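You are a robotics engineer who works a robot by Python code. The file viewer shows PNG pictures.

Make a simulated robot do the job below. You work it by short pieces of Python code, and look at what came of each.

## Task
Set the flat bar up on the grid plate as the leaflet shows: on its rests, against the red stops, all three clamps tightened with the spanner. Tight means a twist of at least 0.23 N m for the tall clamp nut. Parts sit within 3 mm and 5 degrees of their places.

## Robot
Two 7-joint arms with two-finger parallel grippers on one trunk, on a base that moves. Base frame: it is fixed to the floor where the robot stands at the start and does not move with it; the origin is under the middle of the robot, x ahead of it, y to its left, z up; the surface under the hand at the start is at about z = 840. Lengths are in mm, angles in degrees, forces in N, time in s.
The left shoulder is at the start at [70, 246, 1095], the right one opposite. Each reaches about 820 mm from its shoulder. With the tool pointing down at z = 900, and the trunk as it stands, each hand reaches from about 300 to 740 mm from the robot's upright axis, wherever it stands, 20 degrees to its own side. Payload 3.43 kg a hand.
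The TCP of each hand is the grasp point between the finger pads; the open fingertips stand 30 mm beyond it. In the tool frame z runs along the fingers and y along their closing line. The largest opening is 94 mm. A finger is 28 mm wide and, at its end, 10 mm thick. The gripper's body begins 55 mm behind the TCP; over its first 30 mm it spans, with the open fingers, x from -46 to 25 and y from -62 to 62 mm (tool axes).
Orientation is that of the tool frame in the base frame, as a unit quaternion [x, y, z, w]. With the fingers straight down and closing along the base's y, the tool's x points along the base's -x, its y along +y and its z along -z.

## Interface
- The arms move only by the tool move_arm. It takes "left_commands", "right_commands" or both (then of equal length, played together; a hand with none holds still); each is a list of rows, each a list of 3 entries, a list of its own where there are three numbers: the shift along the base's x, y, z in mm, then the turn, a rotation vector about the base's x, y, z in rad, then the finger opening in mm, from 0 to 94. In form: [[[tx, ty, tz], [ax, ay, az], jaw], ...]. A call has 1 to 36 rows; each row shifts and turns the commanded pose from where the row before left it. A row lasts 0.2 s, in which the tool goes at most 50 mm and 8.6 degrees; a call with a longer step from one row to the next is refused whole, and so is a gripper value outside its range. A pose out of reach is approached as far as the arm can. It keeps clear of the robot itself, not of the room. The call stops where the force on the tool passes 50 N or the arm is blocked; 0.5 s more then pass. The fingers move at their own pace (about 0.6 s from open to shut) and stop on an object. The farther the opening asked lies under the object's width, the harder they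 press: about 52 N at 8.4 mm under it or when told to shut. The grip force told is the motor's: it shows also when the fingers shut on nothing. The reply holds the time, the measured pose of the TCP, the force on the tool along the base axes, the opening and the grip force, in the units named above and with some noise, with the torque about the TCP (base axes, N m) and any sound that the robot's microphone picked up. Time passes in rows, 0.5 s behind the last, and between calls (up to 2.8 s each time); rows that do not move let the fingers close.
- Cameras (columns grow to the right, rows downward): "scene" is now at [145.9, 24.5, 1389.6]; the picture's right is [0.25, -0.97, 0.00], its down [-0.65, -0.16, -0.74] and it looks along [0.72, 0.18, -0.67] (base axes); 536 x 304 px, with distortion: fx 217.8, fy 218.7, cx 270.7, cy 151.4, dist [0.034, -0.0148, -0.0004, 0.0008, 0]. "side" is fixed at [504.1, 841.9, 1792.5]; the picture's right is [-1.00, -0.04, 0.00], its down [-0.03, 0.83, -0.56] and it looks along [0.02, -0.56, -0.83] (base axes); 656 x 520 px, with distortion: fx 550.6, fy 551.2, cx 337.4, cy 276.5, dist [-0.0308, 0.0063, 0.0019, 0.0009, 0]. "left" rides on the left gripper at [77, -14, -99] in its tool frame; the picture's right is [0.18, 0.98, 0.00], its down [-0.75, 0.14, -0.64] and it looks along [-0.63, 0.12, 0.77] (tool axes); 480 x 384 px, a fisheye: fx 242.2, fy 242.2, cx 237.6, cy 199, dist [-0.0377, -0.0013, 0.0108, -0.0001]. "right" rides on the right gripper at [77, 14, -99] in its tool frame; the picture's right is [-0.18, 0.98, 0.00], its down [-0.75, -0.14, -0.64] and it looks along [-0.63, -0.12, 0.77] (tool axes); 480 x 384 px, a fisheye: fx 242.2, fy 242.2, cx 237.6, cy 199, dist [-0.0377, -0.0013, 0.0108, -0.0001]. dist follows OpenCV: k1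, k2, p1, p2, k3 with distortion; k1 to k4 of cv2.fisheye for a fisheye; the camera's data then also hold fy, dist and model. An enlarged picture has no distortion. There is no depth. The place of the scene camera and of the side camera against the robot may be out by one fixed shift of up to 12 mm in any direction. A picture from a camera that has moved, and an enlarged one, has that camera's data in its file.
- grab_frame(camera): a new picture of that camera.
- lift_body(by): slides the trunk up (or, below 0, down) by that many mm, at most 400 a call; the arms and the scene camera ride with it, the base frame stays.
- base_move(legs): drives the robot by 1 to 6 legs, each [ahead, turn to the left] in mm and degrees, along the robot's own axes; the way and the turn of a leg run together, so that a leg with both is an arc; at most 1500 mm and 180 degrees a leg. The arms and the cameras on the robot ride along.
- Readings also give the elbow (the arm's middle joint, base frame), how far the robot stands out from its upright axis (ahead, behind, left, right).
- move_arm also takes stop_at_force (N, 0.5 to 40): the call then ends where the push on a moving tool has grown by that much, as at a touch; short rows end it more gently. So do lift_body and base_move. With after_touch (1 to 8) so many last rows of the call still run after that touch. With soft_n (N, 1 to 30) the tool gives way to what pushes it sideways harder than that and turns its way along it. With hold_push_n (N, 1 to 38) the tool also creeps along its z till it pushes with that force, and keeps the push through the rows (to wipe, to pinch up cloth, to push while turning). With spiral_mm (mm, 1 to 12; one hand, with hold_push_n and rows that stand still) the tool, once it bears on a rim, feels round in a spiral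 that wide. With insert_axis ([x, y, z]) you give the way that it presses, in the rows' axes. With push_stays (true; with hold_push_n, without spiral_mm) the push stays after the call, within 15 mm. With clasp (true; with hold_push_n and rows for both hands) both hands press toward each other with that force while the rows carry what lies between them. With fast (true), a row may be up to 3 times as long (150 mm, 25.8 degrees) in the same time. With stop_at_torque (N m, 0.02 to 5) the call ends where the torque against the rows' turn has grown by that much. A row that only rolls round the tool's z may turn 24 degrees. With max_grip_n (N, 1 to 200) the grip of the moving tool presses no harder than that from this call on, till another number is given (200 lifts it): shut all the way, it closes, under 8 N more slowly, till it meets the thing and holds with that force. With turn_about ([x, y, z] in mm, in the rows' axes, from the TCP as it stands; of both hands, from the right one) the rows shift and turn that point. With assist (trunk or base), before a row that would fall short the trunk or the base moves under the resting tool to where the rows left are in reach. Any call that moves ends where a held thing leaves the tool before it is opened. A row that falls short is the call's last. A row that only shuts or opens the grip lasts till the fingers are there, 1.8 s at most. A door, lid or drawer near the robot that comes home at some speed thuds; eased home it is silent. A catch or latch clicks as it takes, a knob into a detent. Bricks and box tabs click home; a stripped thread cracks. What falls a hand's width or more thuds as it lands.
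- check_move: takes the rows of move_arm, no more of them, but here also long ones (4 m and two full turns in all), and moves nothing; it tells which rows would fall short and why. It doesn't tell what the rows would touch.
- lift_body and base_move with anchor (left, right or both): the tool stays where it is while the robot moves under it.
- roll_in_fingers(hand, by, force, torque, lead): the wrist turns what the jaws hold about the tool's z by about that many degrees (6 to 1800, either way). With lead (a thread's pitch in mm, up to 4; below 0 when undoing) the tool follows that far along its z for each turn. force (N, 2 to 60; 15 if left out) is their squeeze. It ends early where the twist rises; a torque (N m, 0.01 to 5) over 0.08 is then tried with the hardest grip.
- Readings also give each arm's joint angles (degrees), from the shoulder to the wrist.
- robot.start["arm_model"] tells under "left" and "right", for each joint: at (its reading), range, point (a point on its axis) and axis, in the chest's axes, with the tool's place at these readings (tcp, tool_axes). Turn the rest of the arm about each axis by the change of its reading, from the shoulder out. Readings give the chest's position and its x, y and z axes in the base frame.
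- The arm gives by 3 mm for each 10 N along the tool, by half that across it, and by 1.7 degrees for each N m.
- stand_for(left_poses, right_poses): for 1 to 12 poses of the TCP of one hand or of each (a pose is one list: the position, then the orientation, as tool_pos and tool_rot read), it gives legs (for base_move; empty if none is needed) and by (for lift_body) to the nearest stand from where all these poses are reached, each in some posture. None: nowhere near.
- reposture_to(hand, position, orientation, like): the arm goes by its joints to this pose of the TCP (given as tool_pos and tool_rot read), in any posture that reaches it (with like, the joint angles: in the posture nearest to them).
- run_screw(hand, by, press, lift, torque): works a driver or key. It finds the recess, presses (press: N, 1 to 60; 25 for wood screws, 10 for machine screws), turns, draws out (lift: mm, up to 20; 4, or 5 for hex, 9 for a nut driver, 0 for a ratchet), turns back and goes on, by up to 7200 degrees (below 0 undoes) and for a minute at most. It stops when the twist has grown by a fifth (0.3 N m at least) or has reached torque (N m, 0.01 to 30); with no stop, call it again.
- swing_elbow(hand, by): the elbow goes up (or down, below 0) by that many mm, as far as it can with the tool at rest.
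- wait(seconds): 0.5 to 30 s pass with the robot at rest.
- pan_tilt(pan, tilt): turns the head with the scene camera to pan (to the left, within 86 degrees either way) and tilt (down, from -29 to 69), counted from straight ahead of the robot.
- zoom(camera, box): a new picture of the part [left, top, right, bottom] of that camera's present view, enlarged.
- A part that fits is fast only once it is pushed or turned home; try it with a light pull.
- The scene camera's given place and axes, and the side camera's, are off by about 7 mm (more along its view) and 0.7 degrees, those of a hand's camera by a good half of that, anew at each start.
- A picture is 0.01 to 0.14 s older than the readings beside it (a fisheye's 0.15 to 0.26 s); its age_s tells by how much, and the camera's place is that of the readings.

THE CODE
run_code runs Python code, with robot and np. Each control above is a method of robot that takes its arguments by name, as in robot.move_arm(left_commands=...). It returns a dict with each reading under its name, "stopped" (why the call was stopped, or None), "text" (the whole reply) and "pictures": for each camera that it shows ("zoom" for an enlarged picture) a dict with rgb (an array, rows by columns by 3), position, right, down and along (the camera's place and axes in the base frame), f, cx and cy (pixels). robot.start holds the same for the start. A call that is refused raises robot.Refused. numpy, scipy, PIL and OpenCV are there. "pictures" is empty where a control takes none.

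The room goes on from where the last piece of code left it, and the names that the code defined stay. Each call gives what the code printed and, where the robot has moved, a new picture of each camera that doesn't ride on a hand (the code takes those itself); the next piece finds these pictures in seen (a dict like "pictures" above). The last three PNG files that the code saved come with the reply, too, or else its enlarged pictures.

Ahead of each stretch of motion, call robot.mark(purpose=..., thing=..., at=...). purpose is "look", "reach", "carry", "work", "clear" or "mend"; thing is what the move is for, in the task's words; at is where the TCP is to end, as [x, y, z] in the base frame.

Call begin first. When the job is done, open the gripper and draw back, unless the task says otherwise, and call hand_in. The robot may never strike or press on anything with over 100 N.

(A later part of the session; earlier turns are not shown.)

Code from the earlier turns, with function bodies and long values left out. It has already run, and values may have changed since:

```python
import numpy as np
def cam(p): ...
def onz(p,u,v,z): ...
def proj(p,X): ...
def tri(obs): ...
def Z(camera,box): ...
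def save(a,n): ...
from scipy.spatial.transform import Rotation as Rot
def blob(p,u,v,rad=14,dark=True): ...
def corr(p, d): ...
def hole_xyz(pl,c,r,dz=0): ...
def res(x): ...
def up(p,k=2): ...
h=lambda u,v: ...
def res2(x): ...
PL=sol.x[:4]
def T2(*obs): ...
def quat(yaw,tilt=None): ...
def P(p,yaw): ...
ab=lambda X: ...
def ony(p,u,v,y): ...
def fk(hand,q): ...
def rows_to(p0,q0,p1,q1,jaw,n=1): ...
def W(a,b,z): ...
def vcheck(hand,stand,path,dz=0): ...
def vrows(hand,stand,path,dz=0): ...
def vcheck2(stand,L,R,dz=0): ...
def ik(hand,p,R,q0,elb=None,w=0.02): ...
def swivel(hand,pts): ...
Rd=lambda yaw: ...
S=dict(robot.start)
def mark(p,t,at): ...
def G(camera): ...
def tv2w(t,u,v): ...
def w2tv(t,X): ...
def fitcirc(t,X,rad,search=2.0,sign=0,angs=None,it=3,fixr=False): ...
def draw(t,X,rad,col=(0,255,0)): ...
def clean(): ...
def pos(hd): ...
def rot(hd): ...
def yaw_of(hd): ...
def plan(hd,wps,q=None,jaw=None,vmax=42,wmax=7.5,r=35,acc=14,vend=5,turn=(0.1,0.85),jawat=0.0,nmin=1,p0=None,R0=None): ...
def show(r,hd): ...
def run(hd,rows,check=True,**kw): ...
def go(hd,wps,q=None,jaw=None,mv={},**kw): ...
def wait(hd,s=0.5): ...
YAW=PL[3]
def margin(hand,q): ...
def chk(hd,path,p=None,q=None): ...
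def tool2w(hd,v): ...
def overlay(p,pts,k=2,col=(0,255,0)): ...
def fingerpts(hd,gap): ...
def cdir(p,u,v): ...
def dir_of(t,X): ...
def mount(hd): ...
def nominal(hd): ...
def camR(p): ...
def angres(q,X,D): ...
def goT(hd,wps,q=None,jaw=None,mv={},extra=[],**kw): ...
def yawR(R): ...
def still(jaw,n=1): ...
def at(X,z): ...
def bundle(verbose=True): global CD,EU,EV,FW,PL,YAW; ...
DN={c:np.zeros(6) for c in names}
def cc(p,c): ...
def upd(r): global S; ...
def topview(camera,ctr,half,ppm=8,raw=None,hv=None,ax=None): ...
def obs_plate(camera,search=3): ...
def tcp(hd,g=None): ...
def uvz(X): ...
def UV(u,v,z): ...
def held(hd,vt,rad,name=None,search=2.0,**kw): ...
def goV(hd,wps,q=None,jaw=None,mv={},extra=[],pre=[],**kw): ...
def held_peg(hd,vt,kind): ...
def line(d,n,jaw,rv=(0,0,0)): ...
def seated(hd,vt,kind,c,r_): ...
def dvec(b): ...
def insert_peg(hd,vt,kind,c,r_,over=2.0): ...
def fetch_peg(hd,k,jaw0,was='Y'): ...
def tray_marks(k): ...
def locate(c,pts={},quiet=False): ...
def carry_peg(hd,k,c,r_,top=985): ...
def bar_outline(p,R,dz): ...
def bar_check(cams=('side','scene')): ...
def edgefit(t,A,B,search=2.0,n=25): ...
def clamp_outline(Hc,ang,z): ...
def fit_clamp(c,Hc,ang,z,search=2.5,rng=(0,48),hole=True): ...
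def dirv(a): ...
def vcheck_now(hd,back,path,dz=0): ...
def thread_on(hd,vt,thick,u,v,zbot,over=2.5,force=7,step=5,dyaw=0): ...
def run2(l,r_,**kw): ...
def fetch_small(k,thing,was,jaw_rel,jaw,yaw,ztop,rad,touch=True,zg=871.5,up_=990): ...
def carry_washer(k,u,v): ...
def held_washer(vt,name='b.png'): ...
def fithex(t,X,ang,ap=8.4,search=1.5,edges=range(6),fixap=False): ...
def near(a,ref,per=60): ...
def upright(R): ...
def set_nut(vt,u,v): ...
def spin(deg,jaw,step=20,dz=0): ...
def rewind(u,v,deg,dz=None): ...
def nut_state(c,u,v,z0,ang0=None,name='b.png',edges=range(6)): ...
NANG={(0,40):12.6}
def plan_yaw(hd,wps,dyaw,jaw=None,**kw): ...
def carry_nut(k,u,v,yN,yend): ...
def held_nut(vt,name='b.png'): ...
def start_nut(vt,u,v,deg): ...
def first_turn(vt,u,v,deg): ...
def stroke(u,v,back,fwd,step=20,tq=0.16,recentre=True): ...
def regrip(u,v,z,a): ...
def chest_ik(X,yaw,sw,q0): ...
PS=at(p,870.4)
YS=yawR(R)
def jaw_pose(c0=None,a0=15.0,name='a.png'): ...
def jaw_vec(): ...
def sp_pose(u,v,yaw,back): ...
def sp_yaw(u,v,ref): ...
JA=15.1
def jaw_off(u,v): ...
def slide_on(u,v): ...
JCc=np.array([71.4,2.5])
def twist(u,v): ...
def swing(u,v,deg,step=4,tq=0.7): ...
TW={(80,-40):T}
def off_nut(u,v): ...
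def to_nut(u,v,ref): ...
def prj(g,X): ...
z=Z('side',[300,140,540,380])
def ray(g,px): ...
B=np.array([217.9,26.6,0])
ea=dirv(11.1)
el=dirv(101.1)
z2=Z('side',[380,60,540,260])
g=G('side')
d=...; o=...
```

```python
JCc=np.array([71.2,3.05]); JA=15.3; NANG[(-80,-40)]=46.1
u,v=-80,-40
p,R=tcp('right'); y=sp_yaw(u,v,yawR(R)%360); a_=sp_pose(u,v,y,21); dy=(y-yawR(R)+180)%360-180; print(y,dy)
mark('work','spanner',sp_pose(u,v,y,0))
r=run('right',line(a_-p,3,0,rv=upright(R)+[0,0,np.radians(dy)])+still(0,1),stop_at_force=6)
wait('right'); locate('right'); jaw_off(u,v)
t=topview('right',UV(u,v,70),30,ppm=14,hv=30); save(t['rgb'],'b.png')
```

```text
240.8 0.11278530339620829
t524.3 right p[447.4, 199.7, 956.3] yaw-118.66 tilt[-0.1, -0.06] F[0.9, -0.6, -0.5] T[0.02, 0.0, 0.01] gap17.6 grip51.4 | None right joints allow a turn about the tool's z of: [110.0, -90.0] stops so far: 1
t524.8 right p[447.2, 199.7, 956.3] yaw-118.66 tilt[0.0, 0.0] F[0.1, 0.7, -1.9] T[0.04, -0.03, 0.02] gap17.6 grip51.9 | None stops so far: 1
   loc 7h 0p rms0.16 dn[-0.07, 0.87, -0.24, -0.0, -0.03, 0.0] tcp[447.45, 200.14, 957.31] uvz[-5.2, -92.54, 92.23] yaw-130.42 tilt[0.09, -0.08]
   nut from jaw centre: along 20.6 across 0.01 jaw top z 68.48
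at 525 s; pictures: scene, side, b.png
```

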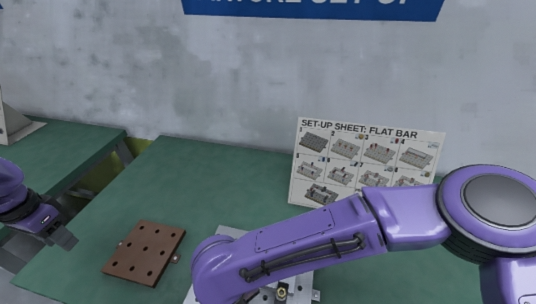

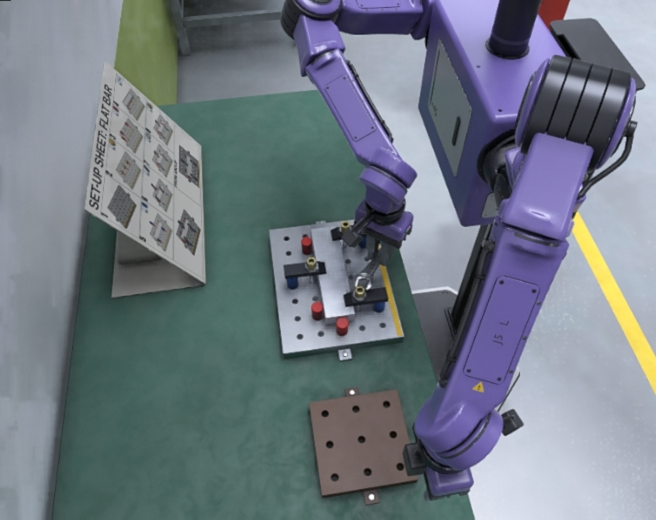

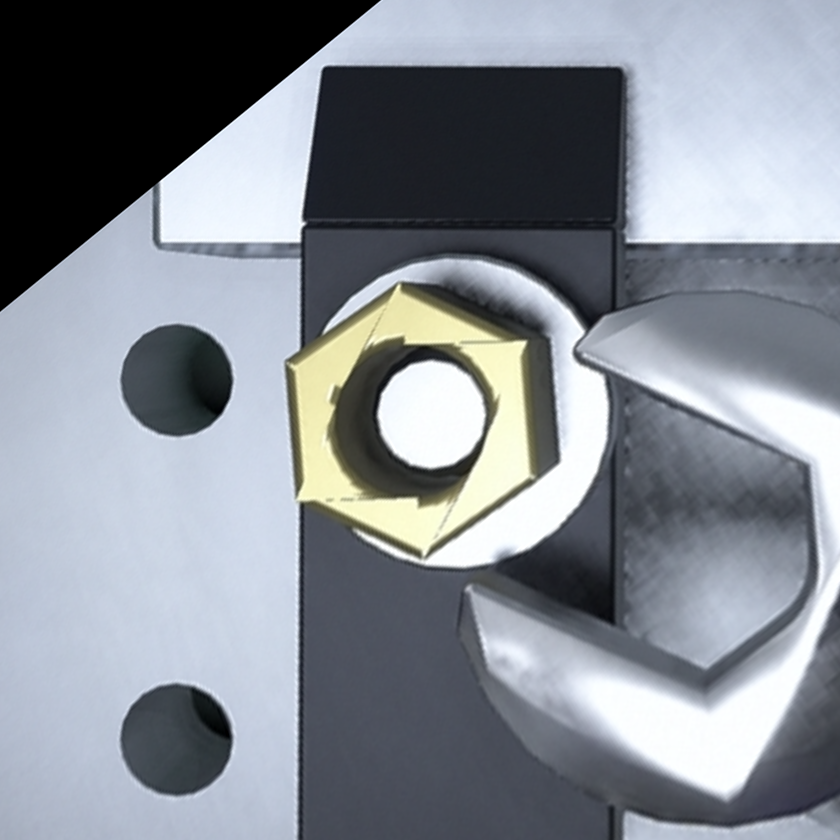

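```python
p,R=tcp('right'); m=dirv(yawR(R)+180+JA)
mark('work','spanner',p+21*m)
r=run('right',line(m*6+[0,0,0.5],3,0)+line(m*15+[0,0,0.5],4,0)+still(0,2),stop_at_force=6)
wait('right'); locate('right'); jaw_off(u,v)
t=topview('right',UV(u,v,70),30,ppm=14,hv=30); save(t['rgb'],'b.png')
```

```text
t526.7 right p[453.1, 220.1, 957.6] yaw-118.92 tilt[-0.04, -0.16] F[0.4, -1.8, -1.3] T[-0.04, -0.02, -0.05] gap17.6 grip51.8 | None right joints allow a turn about the tool's z of: [100.0, -90.0] stops so far: 1
t527.2 right p[453.1, 220.1, 957.6] yaw-118.92 tilt[-0.04, -0.16] F[0.9, -1.2, -1.6] T[0.0, 0.01, -0.03] gap17.6 grip51.7 | None stops so far: 1
   loc 8h 0p rms0.16 dn[-0.91, 0.15, -0.13, 0.02, -0.05, 0.1] tcp[452.37, 219.93, 958.4] uvz[-23.59, -83.73, 93.32] yaw-130.50 tilt[0.19, -0.13]
   nut from jaw centre: along 0.27 across 0.28 jaw top z 69.44
at 527 s; pictures: scene, side, b.png
```

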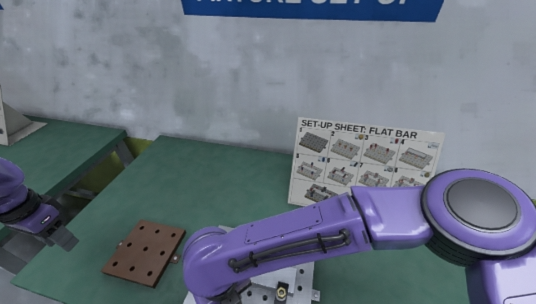

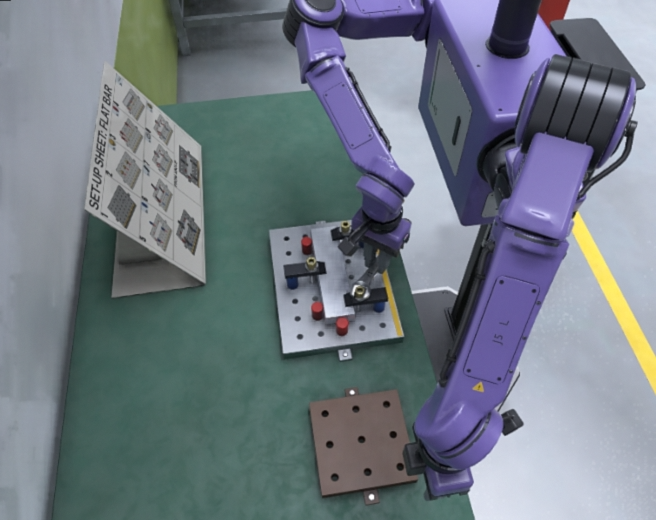

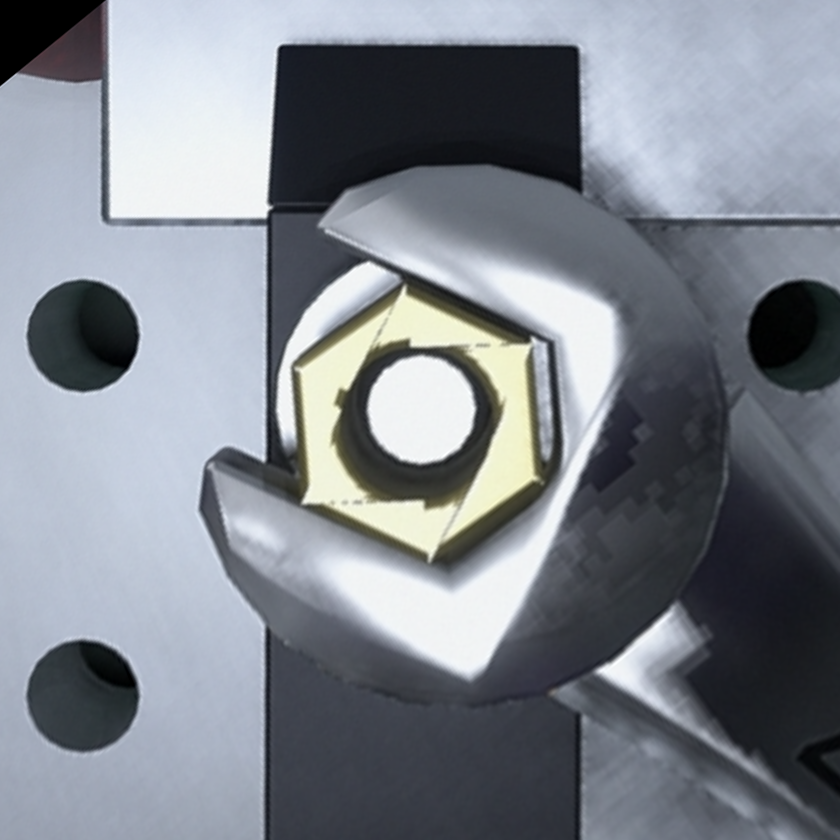

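```python
p,R=tcp('right'); c_=UV(u,v,0); e_=c_+Rot.from_euler('z',-51,degrees=True).apply(p-c_)
mark('work','clamp nut',e_)
T=swing(u,v,51)
t=topview('right',UV(u,v,70),30,ppm=14,hv=30); save(t['rgb'],'b.png')
z=Z('side',[300,220,460,350]); save(z['rgb'],'c.png')
```

```text
t532.2 right p[416.1, 267.7, 957.2] yaw-169.33 tilt[-0.21, -0.25] F[-0.3, -3.3, -0.1] T[-0.04, -0.08, 0.05] gap18.0 grip51.9 | None right joints allow a turn about the tool's z of: [110.0, -140.0] stops so far: 1
   loc 8h 0p rms0.14 dn[-0.34, 0.49, -0.66, -0.01, 0.06, -0.03] tcp[414.43, 267.13, 958.19] uvz[-77.45, -111.39, 93.11] yaw-181.06 tilt[0.33, -0.34]
   TWIST 0.274
   nut from jaw centre: along 0.51 across 0.85 jaw top z 69.08
at 532 s; pictures: scene, side, b.png, c.png
```

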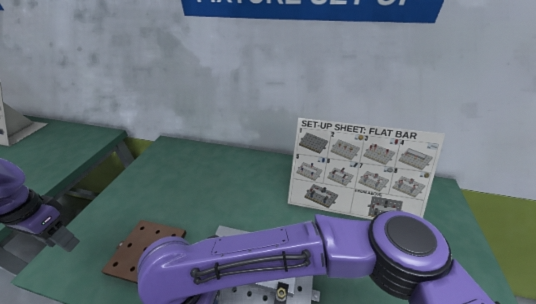

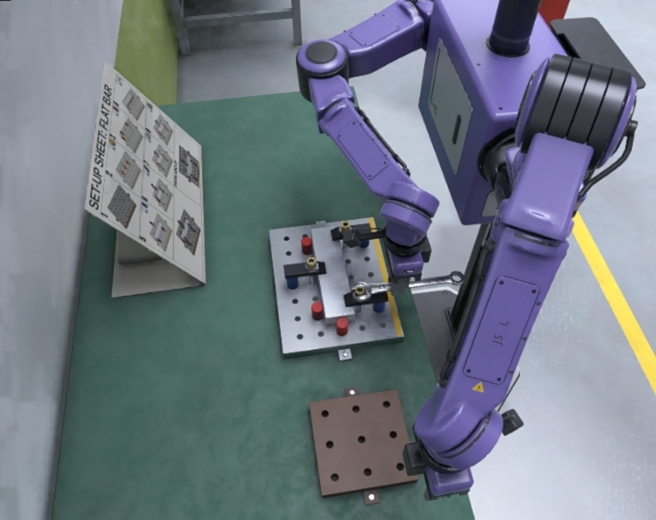

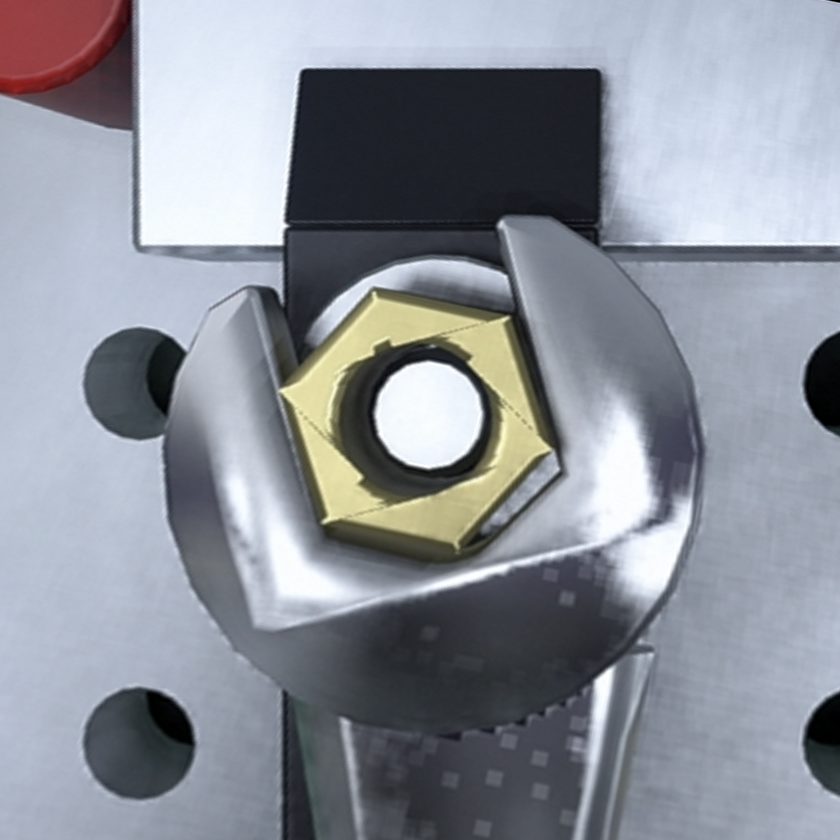

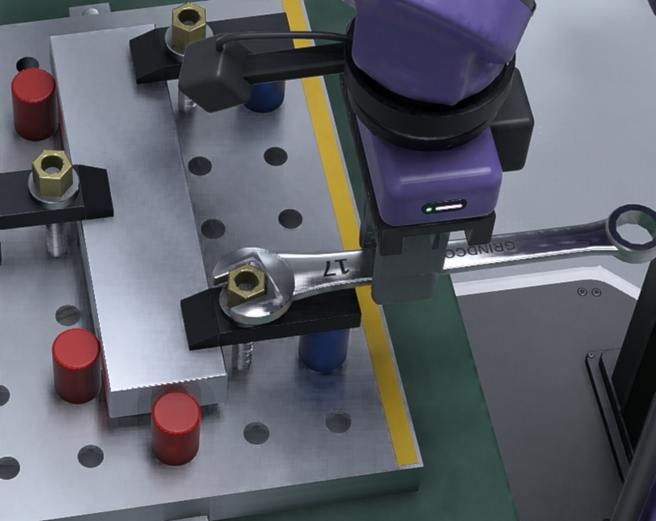

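```python
print(S['left_elbow'],S['left_tool_pos'])
assert S['left_elbow'][2]>1050
p,R=tcp('right'); c_=UV(u,v,0); e_=c_+Rot.from_euler('z',-14,degrees=True).apply(p-c_)
mark('work','clamp nut',e_)
T=swing(u,v,14,step=3.5)
t=topview('right',UV(u,v,70),30,ppm=14,hv=30); save(t['rgb'],'b.png')
```

```text
[301.1, 415.6, 1458.2] [380.0, 628.5, 1017.5]
t534.3 right p[412.4, 284.1, 956.7] yaw176.68 tilt[-0.12, -0.23] F[1.3, -2.1, -0.5] T[0.01, 0.02, 0.23] gap18.0 grip52.7 | None right joints allow a turn about the tool's z of: [200.0, -100.0] stops so far: 1
   loc 6h 0p rms0.26 dn[-0.22, 0.34, -0.4, 0.01, 0.02, 0.03] tcp[412.38, 284.01, 958.08] uvz[-94.41, -109.99, 93.01] yaw165.10 tilt[0.19, -0.21]
   TWIST 0.38
   nut from jaw centre: along 0.5 across 1.03 jaw top z 69.2
at 534 s; pictures: scene, side, b.png
```

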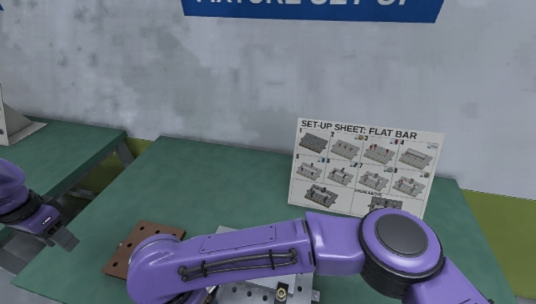

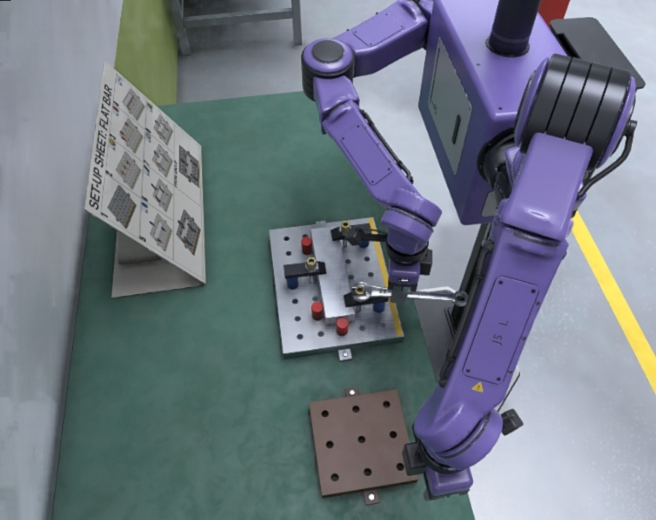

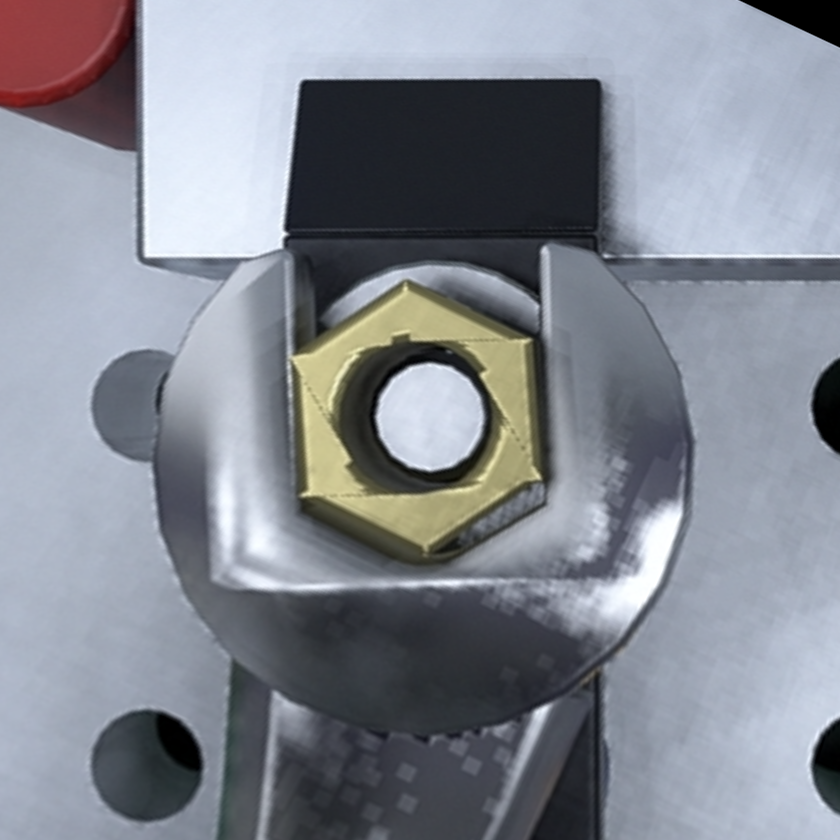

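```python
r=robot.grab_frame(camera='right'); print([k for k in r.keys()]); print(r['text'][:600])
Ts=[]
for i in range(6):
    r=robot.grab_frame(camera='right')
    if 'right_ft_force' not in r: r=robot.wait(seconds=0.5)
    p,R=tcp('right'); r_=(p-UV(u,v,70))/1000; F=np.array(r['right_ft_force']); Ts.append(r['right_ft_torque'][2]+r_[0]*F[1]-r_[1]*F[0])
print(np.round(Ts,3),np.mean(Ts))
```

```text
['stopped', 'text', 'taken', 'pictures']
taken
[0.391 0.371 0.288 0.332 0.289 0.26 ] 0.3219463123309309
at 537 s; pictures: scene, side
```

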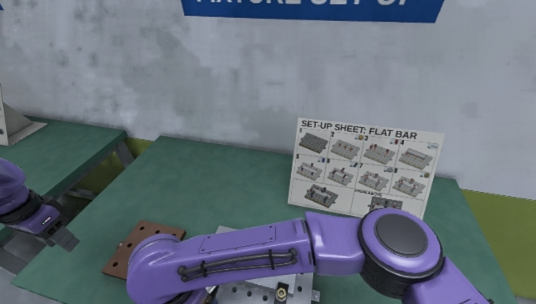

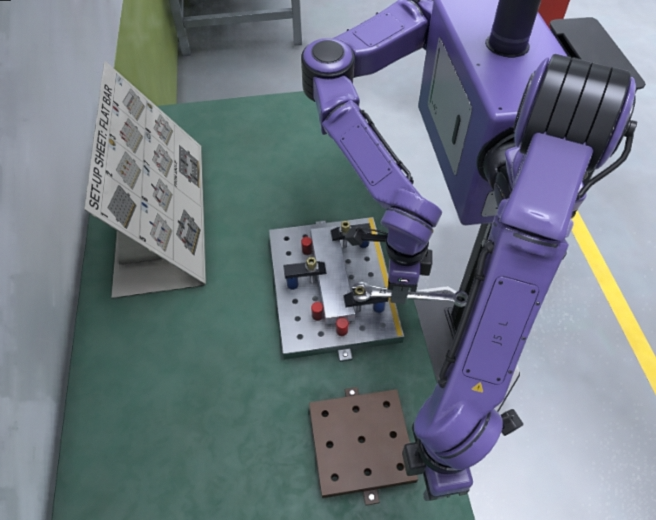

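```python
p,R=tcp('right'); c_=UV(u,v,0); e_=c_+Rot.from_euler('z',-9,degrees=True).apply(p-c_)
mark('work','clamp nut',e_)
T=swing(u,v,9,step=3)
print(S['right_mean force'], S['text'][-300:])
p,R=tcp('right'); r_=(p-UV(u,v,70))/1000; F=np.array(S['right_mean force']); print(S['right_ft_torque'][2]+r_[0]*F[1]-r_[1]*F[0])
print(nut_state('right',u,v,73.5,name='b.png'))
```

```text
t538.4 right p[412.9, 288.3, 957.5] yaw173.12 tilt[-0.25, -0.33] F[1.0, -2.3, -2.5] T[-0.19, -0.08, 0.55] gap18.0 grip52.3 | None right hand out of reach, approached as far as the arm can: row 3 (row 3: the arm would meet the robot's body; short by 4.0 mm and 3.0 degrees) right joints allow a turn about the tool's z of: [190.0, -50.0] stops so far: 1
   loc 5h 0p rms0.32 dn[0.03, -1.02, -0.12, 0.05, 0.08, 0.0] tcp[412.59, 288.34, 958.26] uvz[-98.6, -108.92, 93.18] yaw161.50 tilt[0.23, -0.31]
   TWIST 0.71
   nut from jaw centre: along 0.49 across 1.21 jaw top z 69.29
[2.54, -3.36, -2.58] _elbow: [228.4, -166.4, 1324.0]
trunk travel left (down, up): [-675.0, 165.0]
robot x, y, heading: [-1.8, 1.3, -0.2]
stands out: [541.0, 272.0, 544.0, 311.0]
chest position: [0.0, -0.6, 1094.3]
chest axes: [[1.0, 0.0, -0.0001], [0.0, 1.0, -0.0002], [0.0001, 0.0002, 1.0]]
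head pan, tilt: [14.2, 41.8]
0.7783866929968407
   nut right hex [-80.02 -39.78  70.97] normal 42.11 ap 7.81 1.0 bore [-80.03 -39.62  73.11] 5.55 0.81
(np.float64(70.97), np.float64(42.110907750778814))
at 538 s; pictures: scene, side, b.png
```

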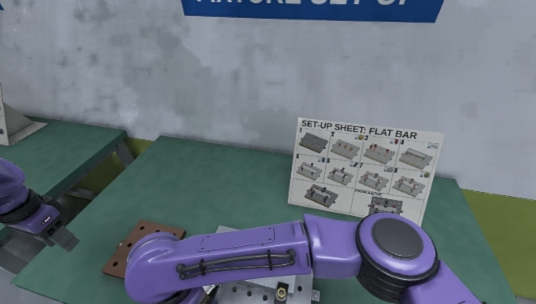

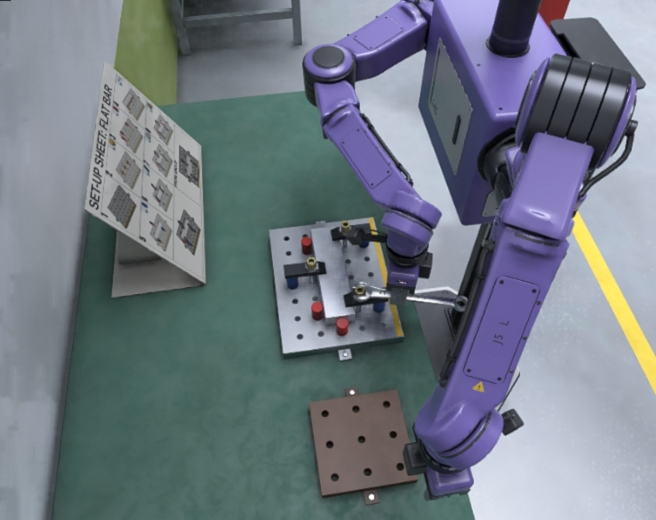

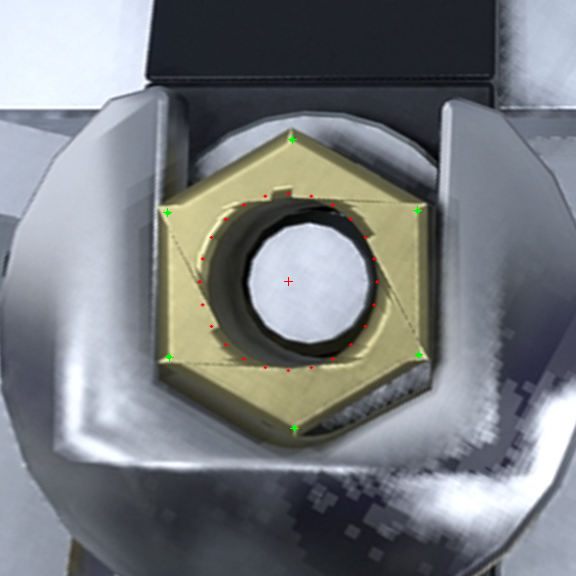

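```python
Ts=[]
for i in range(3):
    r=upd(robot.wait(seconds=0.5))
    p,R=tcp('right'); r_=(p-UV(u,v,70))/1000; F=np.array(r['right_mean force']); Ts.append(r['right_ft_torque'][2]+r_[0]*F[1]-r_[1]*F[0])
    print(r['right_tool_pos'],round(yawR(R),2),r['right_ft_force'],r['right_mean force'],r['right_ft_torque'])
print(np.round(Ts,3)); print(r['text'])
z=Z('side',[380,180,520,340]); save(z['rgb'],'c.png')
save(G('right')['rgb'],'a.png')
```

```text
[412.9, 288.5, 957.6] 172.92 [-0.7, -1.8, -1.5] [0.45, -1.9, -2.01] [-0.16, -0.02, 0.49]
[413.0, 288.6, 957.5] 172.84 [0.2, -2.2, -1.7] [0.61, -1.4, -2.1] [-0.24, 0.03, 0.48]
[413.0, 288.7, 957.5] 172.71 [0.8, -1.3, -1.8] [-0.13, -0.93, -2.56] [-0.27, 0.05, 0.4]
[0.624 0.577 0.467]
time: 539.9
left_tool_pos: [380.0, 628.7, 1017.4]
left_tool_rot: [-0.102, 0.995, -0.001, 0.001]
left_ft_force: [0.3, 0.0, 0.4]
left_mean force: [0.16, 0.09, -0.3]
left_ft_torque: [0.0, 0.0, 0.03]
left_finger_gap: 40.2
left_grip_force: 0.0
left_joint angles: [164.4, 20.0, -54.3, 117.7, 13.7, -43.2, -46.9]
left_elbow: [303.5, 419.0, 1456.9]
right_tool_pos: [413.0, 288.7, 957.5]
right_tool_rot: [0.998, -0.063, -0.003, 0.002]
right_ft_force: [0.8, -1.3, -1.8]
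right_mean force: [-0.13, -0.93, -2.56]
right_ft_torque: [-0.27, 0.05, 0.4]
right_finger_gap: 18.0
right_grip_force: 52.1
right_joint angles: [84.6, -23.4, 83.2, 85.0, -62.3, -102.5, -20.8]
right_elbow: [555.1, -13.8, 1181.6]
trunk travel left (down, up): [-786.0, 54.0]
robot x, y, heading: [214.9, 24.3, 11.1]
stands out: [386.0, 272.0, 620.0, 317.0]
chest position: [218.1, 27.1, 1207.1]
chest axes: [[0.981, 0.1939, -0.0002], [-0.1939, 0.981, -0.0002], [0.0001, 0.0003, 1.0]]
head pan, tilt: [14.2, 41.8]
stops so far: 1
at 540 s; pictures: scene, side, c.png, a.png
```

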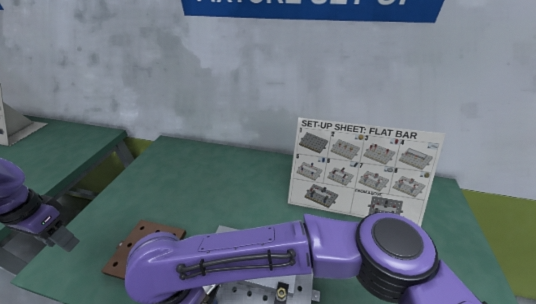

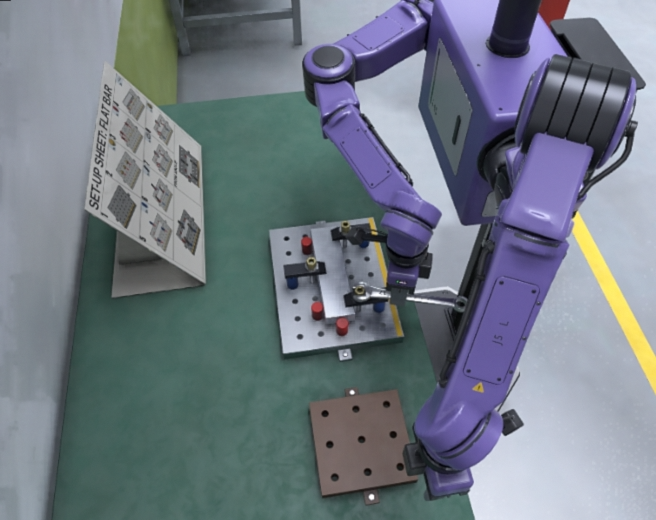

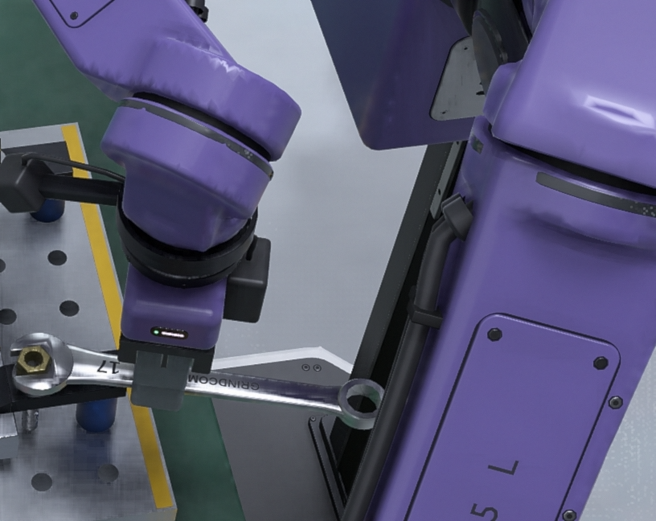

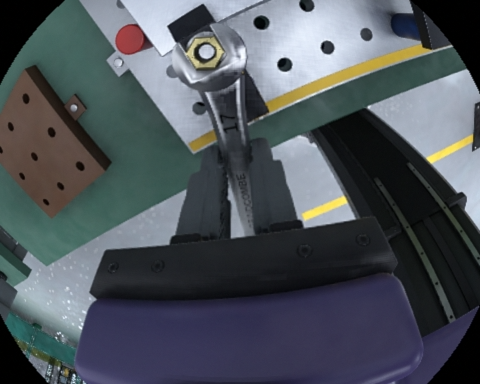

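```python
TW[(u,v)]=0.71
p,R=tcp('right'); ab_=UV(u,v,0)-p; ab_[2]=0
m=dirv(yawR(R)+180+JA+2)
print(robot.check_move(right_commands=line(np.array([0,-3.,0]),1,0,rv=np.array([0,0,np.radians(2.5)]))+line(-m*22,5,0))['text'])
mark('clear','clamp nut',p-22*m)
run('right',spin(-2.5,0)+still(0,1),turn_about=ab_.tolist())
p,R=locate('right'); print('   twist',round(twist(u,v),2)); jaw_off(u,v)
```

```text
right hand would fall short: row 5, 6 (row 5: the arm would meet the robot's body; short by 4.0 mm and 0.0 degrees; no clear posture reaches the last pose from here; it does with the base -100.0 mm ahead and 0.0 to the left; it does with the tool turned by [15.0, -1.0, 0.0] degrees about the base axes; with assist the robot looks for a place from which the rows are in reach)
t540.9 right p[412.5, 287.1, 956.1] yaw174.50 tilt[-0.12, -0.11] F[0.3, 0.9, -2.1] T[0.05, -0.05, 0.08] gap18.0 grip51.9 | None right joints allow a turn about the tool's z of: [190.0, -80.0] stops so far: 1
   loc 5h 0p rms0.38 dn[-0.54, 0.82, -0.1, 0.01, 0.03, 0.09] tcp[411.58, 286.63, 957.66] uvz[-97.13, -110.26, 92.58] yaw162.79 tilt[0.01, -0.21]
   twist 0.01
   nut from jaw centre: along 1.39 across 1.07 jaw top z 68.73
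at 541 s; pictures: scene, side, 2302_zoom.png, 2303_zoom.png
```

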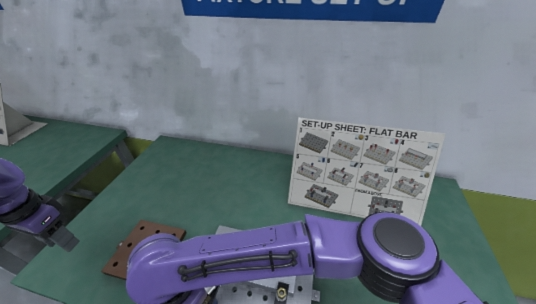

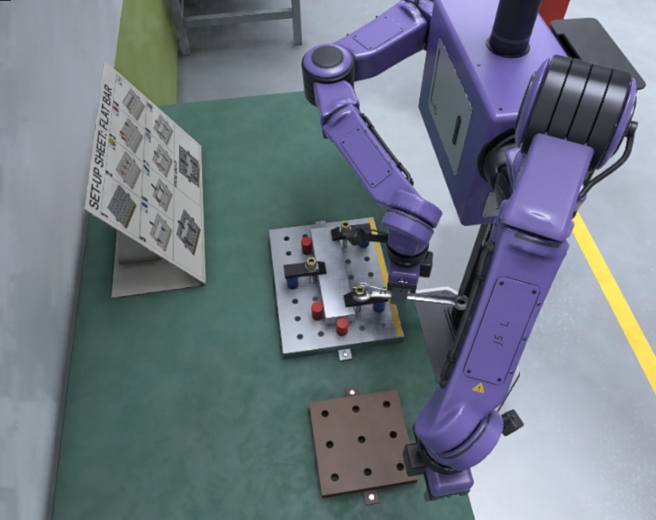

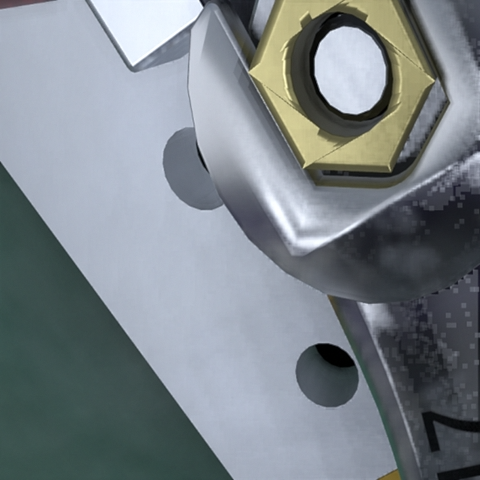

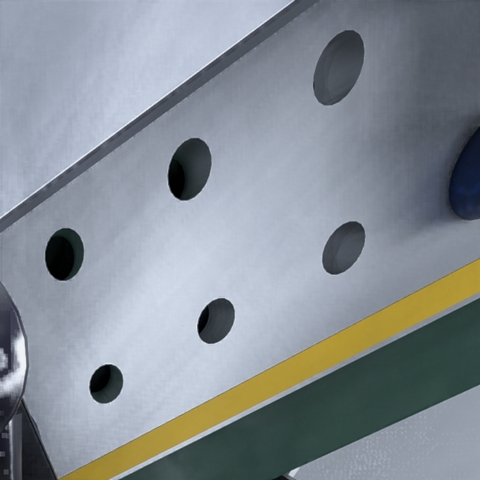

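```python
g=G('side')
for px in ((202,146),(205,284),(178,104),(310,92),(350,88)):
    o,d=ray(g,px); print(px,(o+d*(840-o[2])/d[2]).round(0))
print(PS,YS)
print(robot.check_move(right_commands=line(np.array([0,0,28.]),6,0))['text'])
```

```text
(202, 146) [ 883. -179.  840.]
(205, 284) [804. 228. 840.]
(178, 104) [ 976. -335.  840.]
(310, 92) [ 630. -399.  840.]
(350, 88) [ 522. -421.  840.]
[ 795.35556174 -358.29660032  870.4       ] -169.11461937486465
every row is in reach
at 541 s; pictures: scene, side
```

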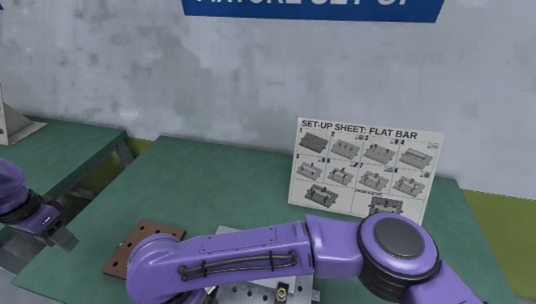

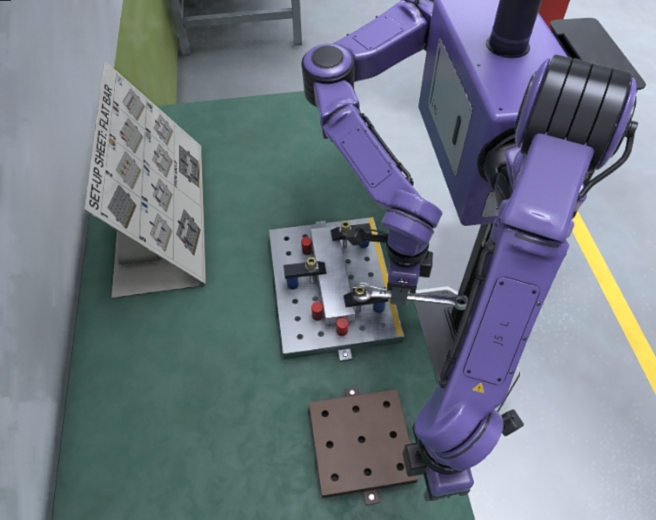

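```python
p,R=tcp('right'); mark('clear','clamp nut',p+[0,0,24])
r=run('right',line(np.array([0,0,24.]),5,0),stop_at_force=6)
DN['right']=np.zeros(6)
g0=robot.start['pictures']['side']
from PIL import Image
im=Image.fromarray(g0['rgb']).crop((160,60,400,200)).resize((960,560),Image.BICUBIC); im.save('a.png')
z=Z('side',[300,220,480,350]); save(z['rgb'],'c.png')
```

```text
t542.4 right p[410.7, 285.8, 980.0] yaw174.27 tilt[-0.23, -0.1] F[0.1, 0.0, -2.0] T[0.01, -0.02, -0.02] gap18.0 grip52.3 | None right joints allow a turn about the tool's z of: [190.0, -70.0] stops so far: 1
at 542 s; pictures: scene, side, a.png, c.png
```

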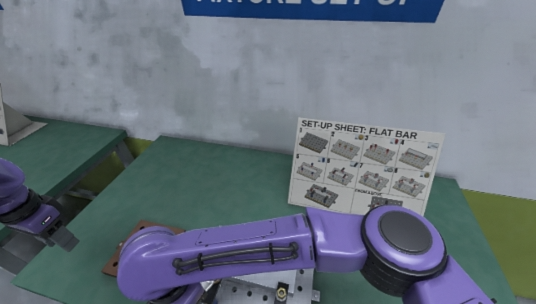

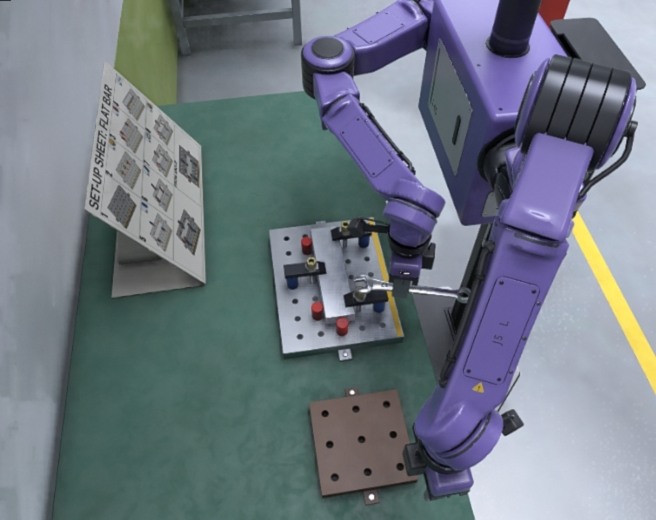

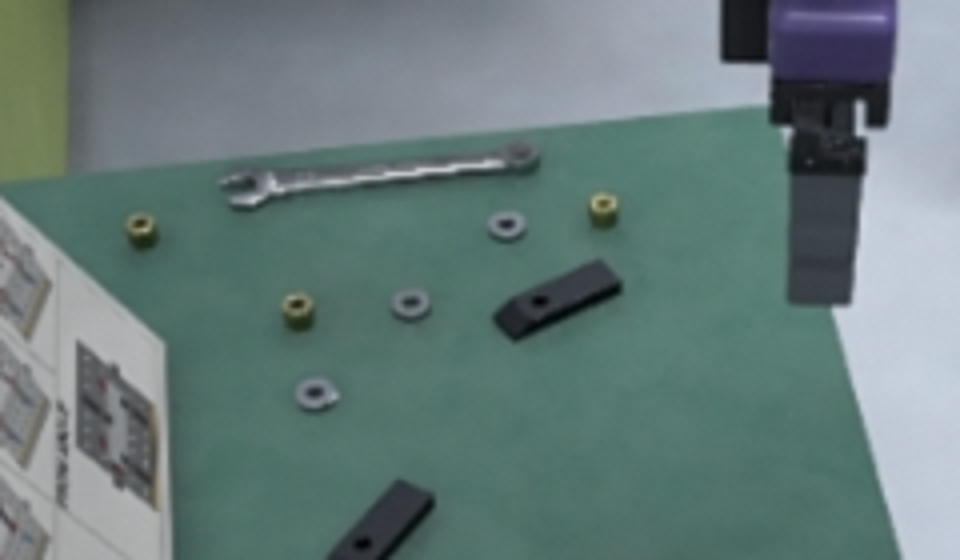

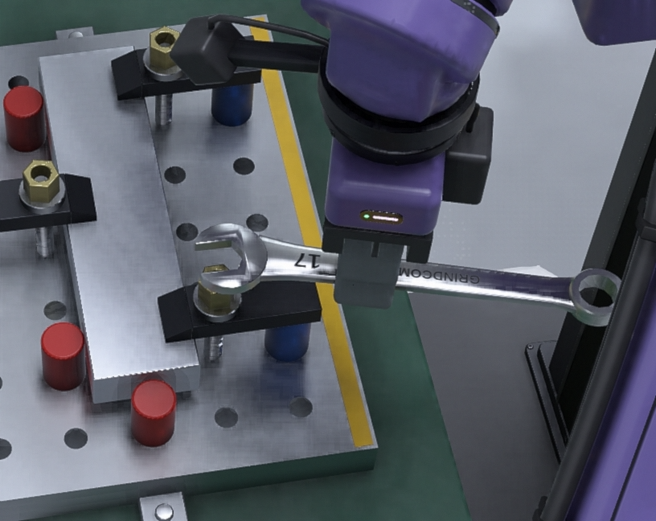

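```python
p,R=tcp('right'); PB=PS+6*dirv(101)
dy=(YS-yawR(R)+180)%360-180
rows=plan_yaw('right',[[450,255,1002],[700,-220,985],at(PB,935),at(PB,882)],dy,r=45,vend=4,acc=12,turn=(0.05,0.6),vmax=44)
print(len(rows),dy,robot.check_move(right_commands=rows)['text'])
mark('carry','spanner',PB)
r=run('right',rows); wait('right')
print(S['right_joint angles'])
save(G('right')['rgb'],'a.png'); z=Z('side',[190,50,330,150]); save(z['rgb'],'c.png')
```

```text
22 16.63515434156602 every row is in reach
t547.4 right p[797.4, -354.0, 881.6] yaw-168.86 tilt[0.11, 0.01] F[0.2, 0.5, -0.9] T[-0.05, -0.02, 0.02] gap17.9 grip51.9 | None right joints allow a turn about the tool's z of: [310.0, -30.0] stops so far: 1
t547.9 right p[797.4, -353.9, 881.7] yaw-168.98 tilt[0.11, 0.01] F[0.6, 0.2, -1.2] T[0.0, -0.01, -0.02] gap17.9 grip51.9 | None stops so far: 1
[66.2, 73.5, 97.8, 84.0, -69.4, -88.5, -143.1]
at 548 s; pictures: scene, side, a.png, c.png
```

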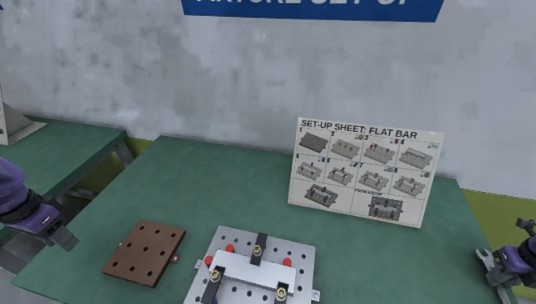

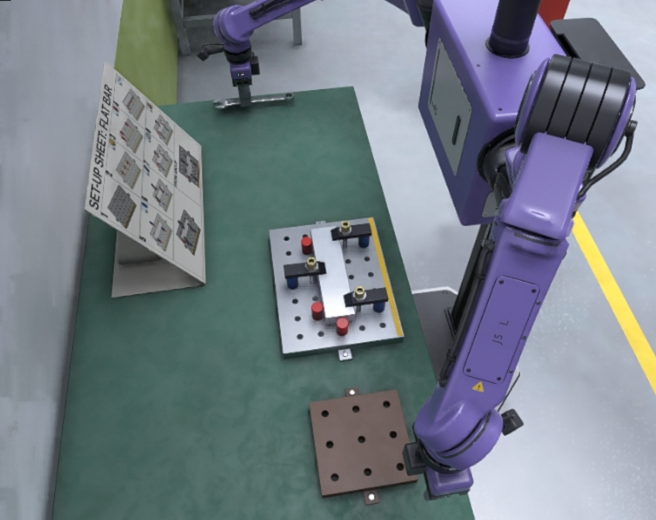

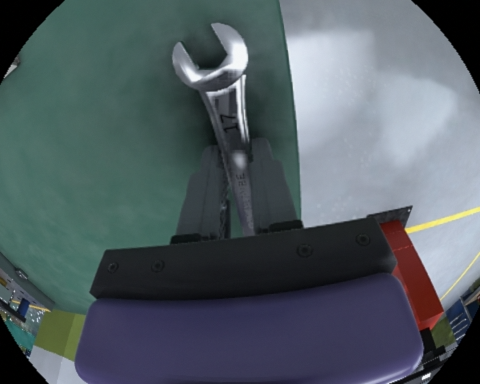

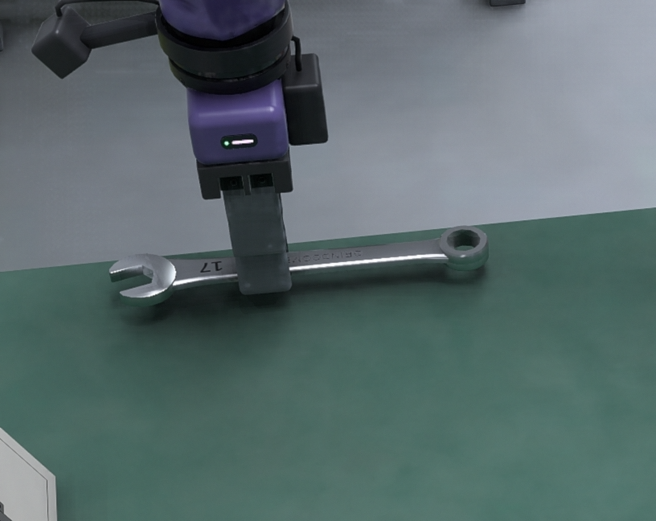

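```python
try: locate('side')
except Exception as e: print('loc',e)
t=topview('side',UV(0,0,51.3),150,ppm=4,hv=110); save(t['rgb'],'a.png')
try: bar_check()
except Exception as e: print('bar',repr(e))
for (uu,vv,ang) in ((0,40,YAW),(-80,-40,YAW+180),(80,-40,YAW+180)):
    try: print(fit_clamp('side',UV(uu,vv,0),ang,PL[2]+51.3,hole=False,rng=(15,50)))
    except Exception as e: print('clamp',repr(e))
save(Z('side',[260,205,420,370])['rgb'],'x1.png')
save(Z('scene',[180,215,330,304])['rgb'],'x2.png')
save(Z('scene',[285,110,450,232])['rgb'],'x3.png')
```

```text
side 13 0.08492618573830095 [ 0.   -0.02  0.13  0.   -0.   -0.01]
   clamp side [578.32 221.74 916.38] r 5.9 0 ang 10.85 [[-0.77, -1.47, 1.0], [-0.76, -0.89, 1.0]]
(array([578.31559354, 221.74046919, 916.37565486]), np.float64(10.851364184846524), array([[[202, 212, 228],
        [202, 212, 227],
        [202, 211, 227],
        ...,
        [146, 152, 164],
        [146, 152, 164],
        [147, 153, 164]],

       [[203, 213, 228],
        [203, 212, 227],
        [202, 211, 227],
        ...,
        [146, 152, 164],
        [146, 152, 164],
        [148, 154, 165]],

       [[204, 213, 229],
        [203, 213, 228],
        [202, 212, 227],
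        ...,
        [147, 153, 164],
        [146, 152, 163],
        [147, 153, 164]],

       ...,

       [[190, 200, 217],
        [190, 200, 217],
        [191, 200, 217],
        ...,
        [153, 160, 173],
        [153, 160, 173],
        [153, 160, 173]],

       [[190, 200, 217],
        [190, 200, 217],
        [191, 201, 217],
        ...,
        [152, 160, 172],
        [152, 159, 172],
        [152, 159, 172]],

       [[191, 201, 218],
        [191, 201, 218],
        [191, 201, 217],
        ...,
        [152, 160, 172],
        [151, 159, 171],
        [152, 159, 172]]], shape=(384, 768, 3), dtype=uint8))
   clamp side [483.85 283.99 916.38] r 5.9 0 ang 191.97 [[0.35, -0.94, 1.0], [0.35, -0.35, 0.84]]
(array([483.84543368, 283.99309079, 916.37565486]), np.float64(191.96745337998237), array([[[200, 207, 224],
        [199, 207, 224],
        [198, 207, 223],
        ...,
        [178, 149,  51],
        [178, 149,  51],
        [178, 149,  51]],

       [[200, 208, 224],
        [199, 207, 223],
        [199, 207, 223],
        ...,
        [178, 149,  51],
        [178, 149,  51],
        [178, 149,  51]],

       [[199, 207, 223],
        [199, 207, 223],
        [199, 208, 223],
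        ...,
        [179, 150,  52],
        [179, 150,  52],
        [178, 149,  51]],

       ...,

       [[244, 249, 254],
        [244, 249, 253],
        [244, 249, 253],
        ...,
        [178, 149,  53],
        [177, 149,  53],
        [177, 149,  53]],

       [[244, 248, 253],
        [243, 248, 252],
        [243, 248, 251],
        ...,
        [178, 149,  53],
        [177, 149,  53],
        [177, 150,  54]],

       [[244, 248, 252],
        [244, 249, 253],
        [243, 249, 251],
        ...,
        [178, 150,  54],
        [178, 150,  54],
        [178, 151,  55]]], shape=(384, 768, 3), dtype=uint8))
   clamp side [516.06 127.27 916.38] r 5.9 0 ang 191.71 [[0.12, 0.07, 1.0], [0.07, 0.66, 1.0]]
(array([516.06297193, 127.27030933, 916.37565486]), np.float64(191.7131144081327), array([[[145, 152, 165],
        [145, 152, 165],
        [146, 153, 165],
        ...,
        [196, 164,  56],
        [196, 165,  56],
        [196, 165,  56]],

       [[146, 153, 165],
        [146, 153, 165],
        [146, 153, 165],
        ...,
        [196, 165,  57],
        [195, 165,  56],
        [195, 164,  55]],

       [[146, 153, 165],
        [146, 153, 165],
        [146, 153, 165],
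        ...,
        [196, 165,  57],
        [195, 165,  56],
        [195, 164,  55]],

       ...,

       [[189, 197, 214],
        [189, 199, 214],
        [189, 199, 215],
        ...,
        [189, 159,  56],
        [189, 159,  56],
        [190, 160,  56]],

       [[189, 198, 215],
        [189, 198, 214],
        [189, 199, 215],
        ...,
        [190, 160,  57],
        [189, 159,  56],
        [190, 160,  56]],

       [[189, 198, 215],
        [189, 198, 215],
        [188, 198, 214],
        ...,
        [189, 159,  56],
        [189, 159,  56],
        [190, 160,  56]]], shape=(384, 768, 3), dtype=uint8))
at 548 s; pictures: x1.png, x2.png, x3.png
```

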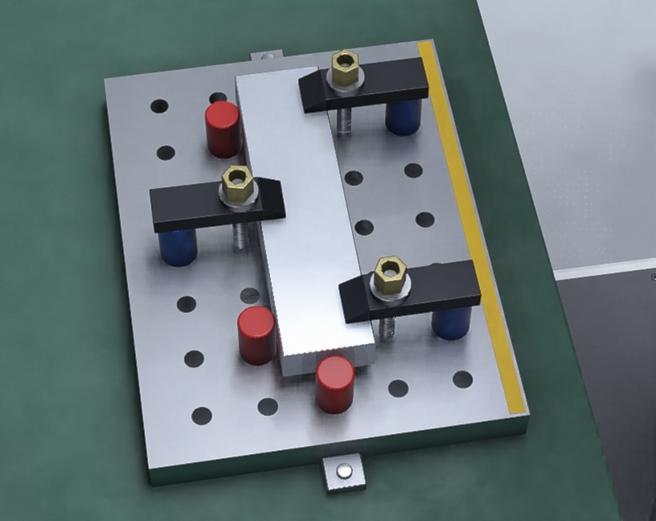

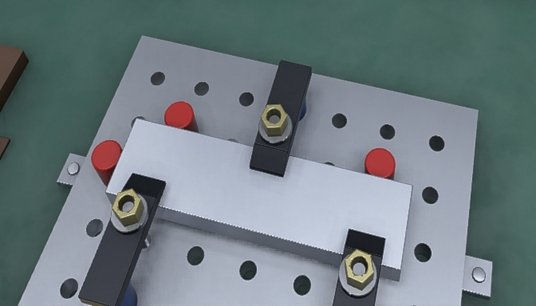

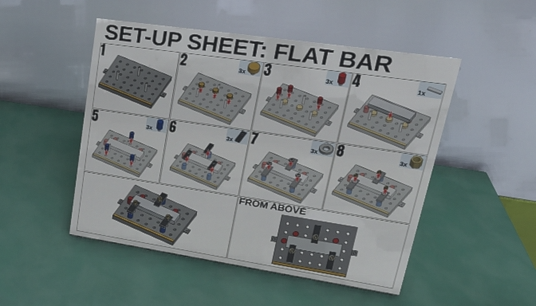

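```python
o=bar_check()
print(o if not isinstance(o,np.ndarray) else o.shape)
t=topview('side',UV(0,0,40),150,ppm=3.5,hv=115); save(t['rgb'],'x1.png')
save(Z('scene',[362,192,408,224])['rgb'],'x2.png')
```

```text
(1248, 1536, 3)
at 548 s; pictures: x1.png, x2.png
```

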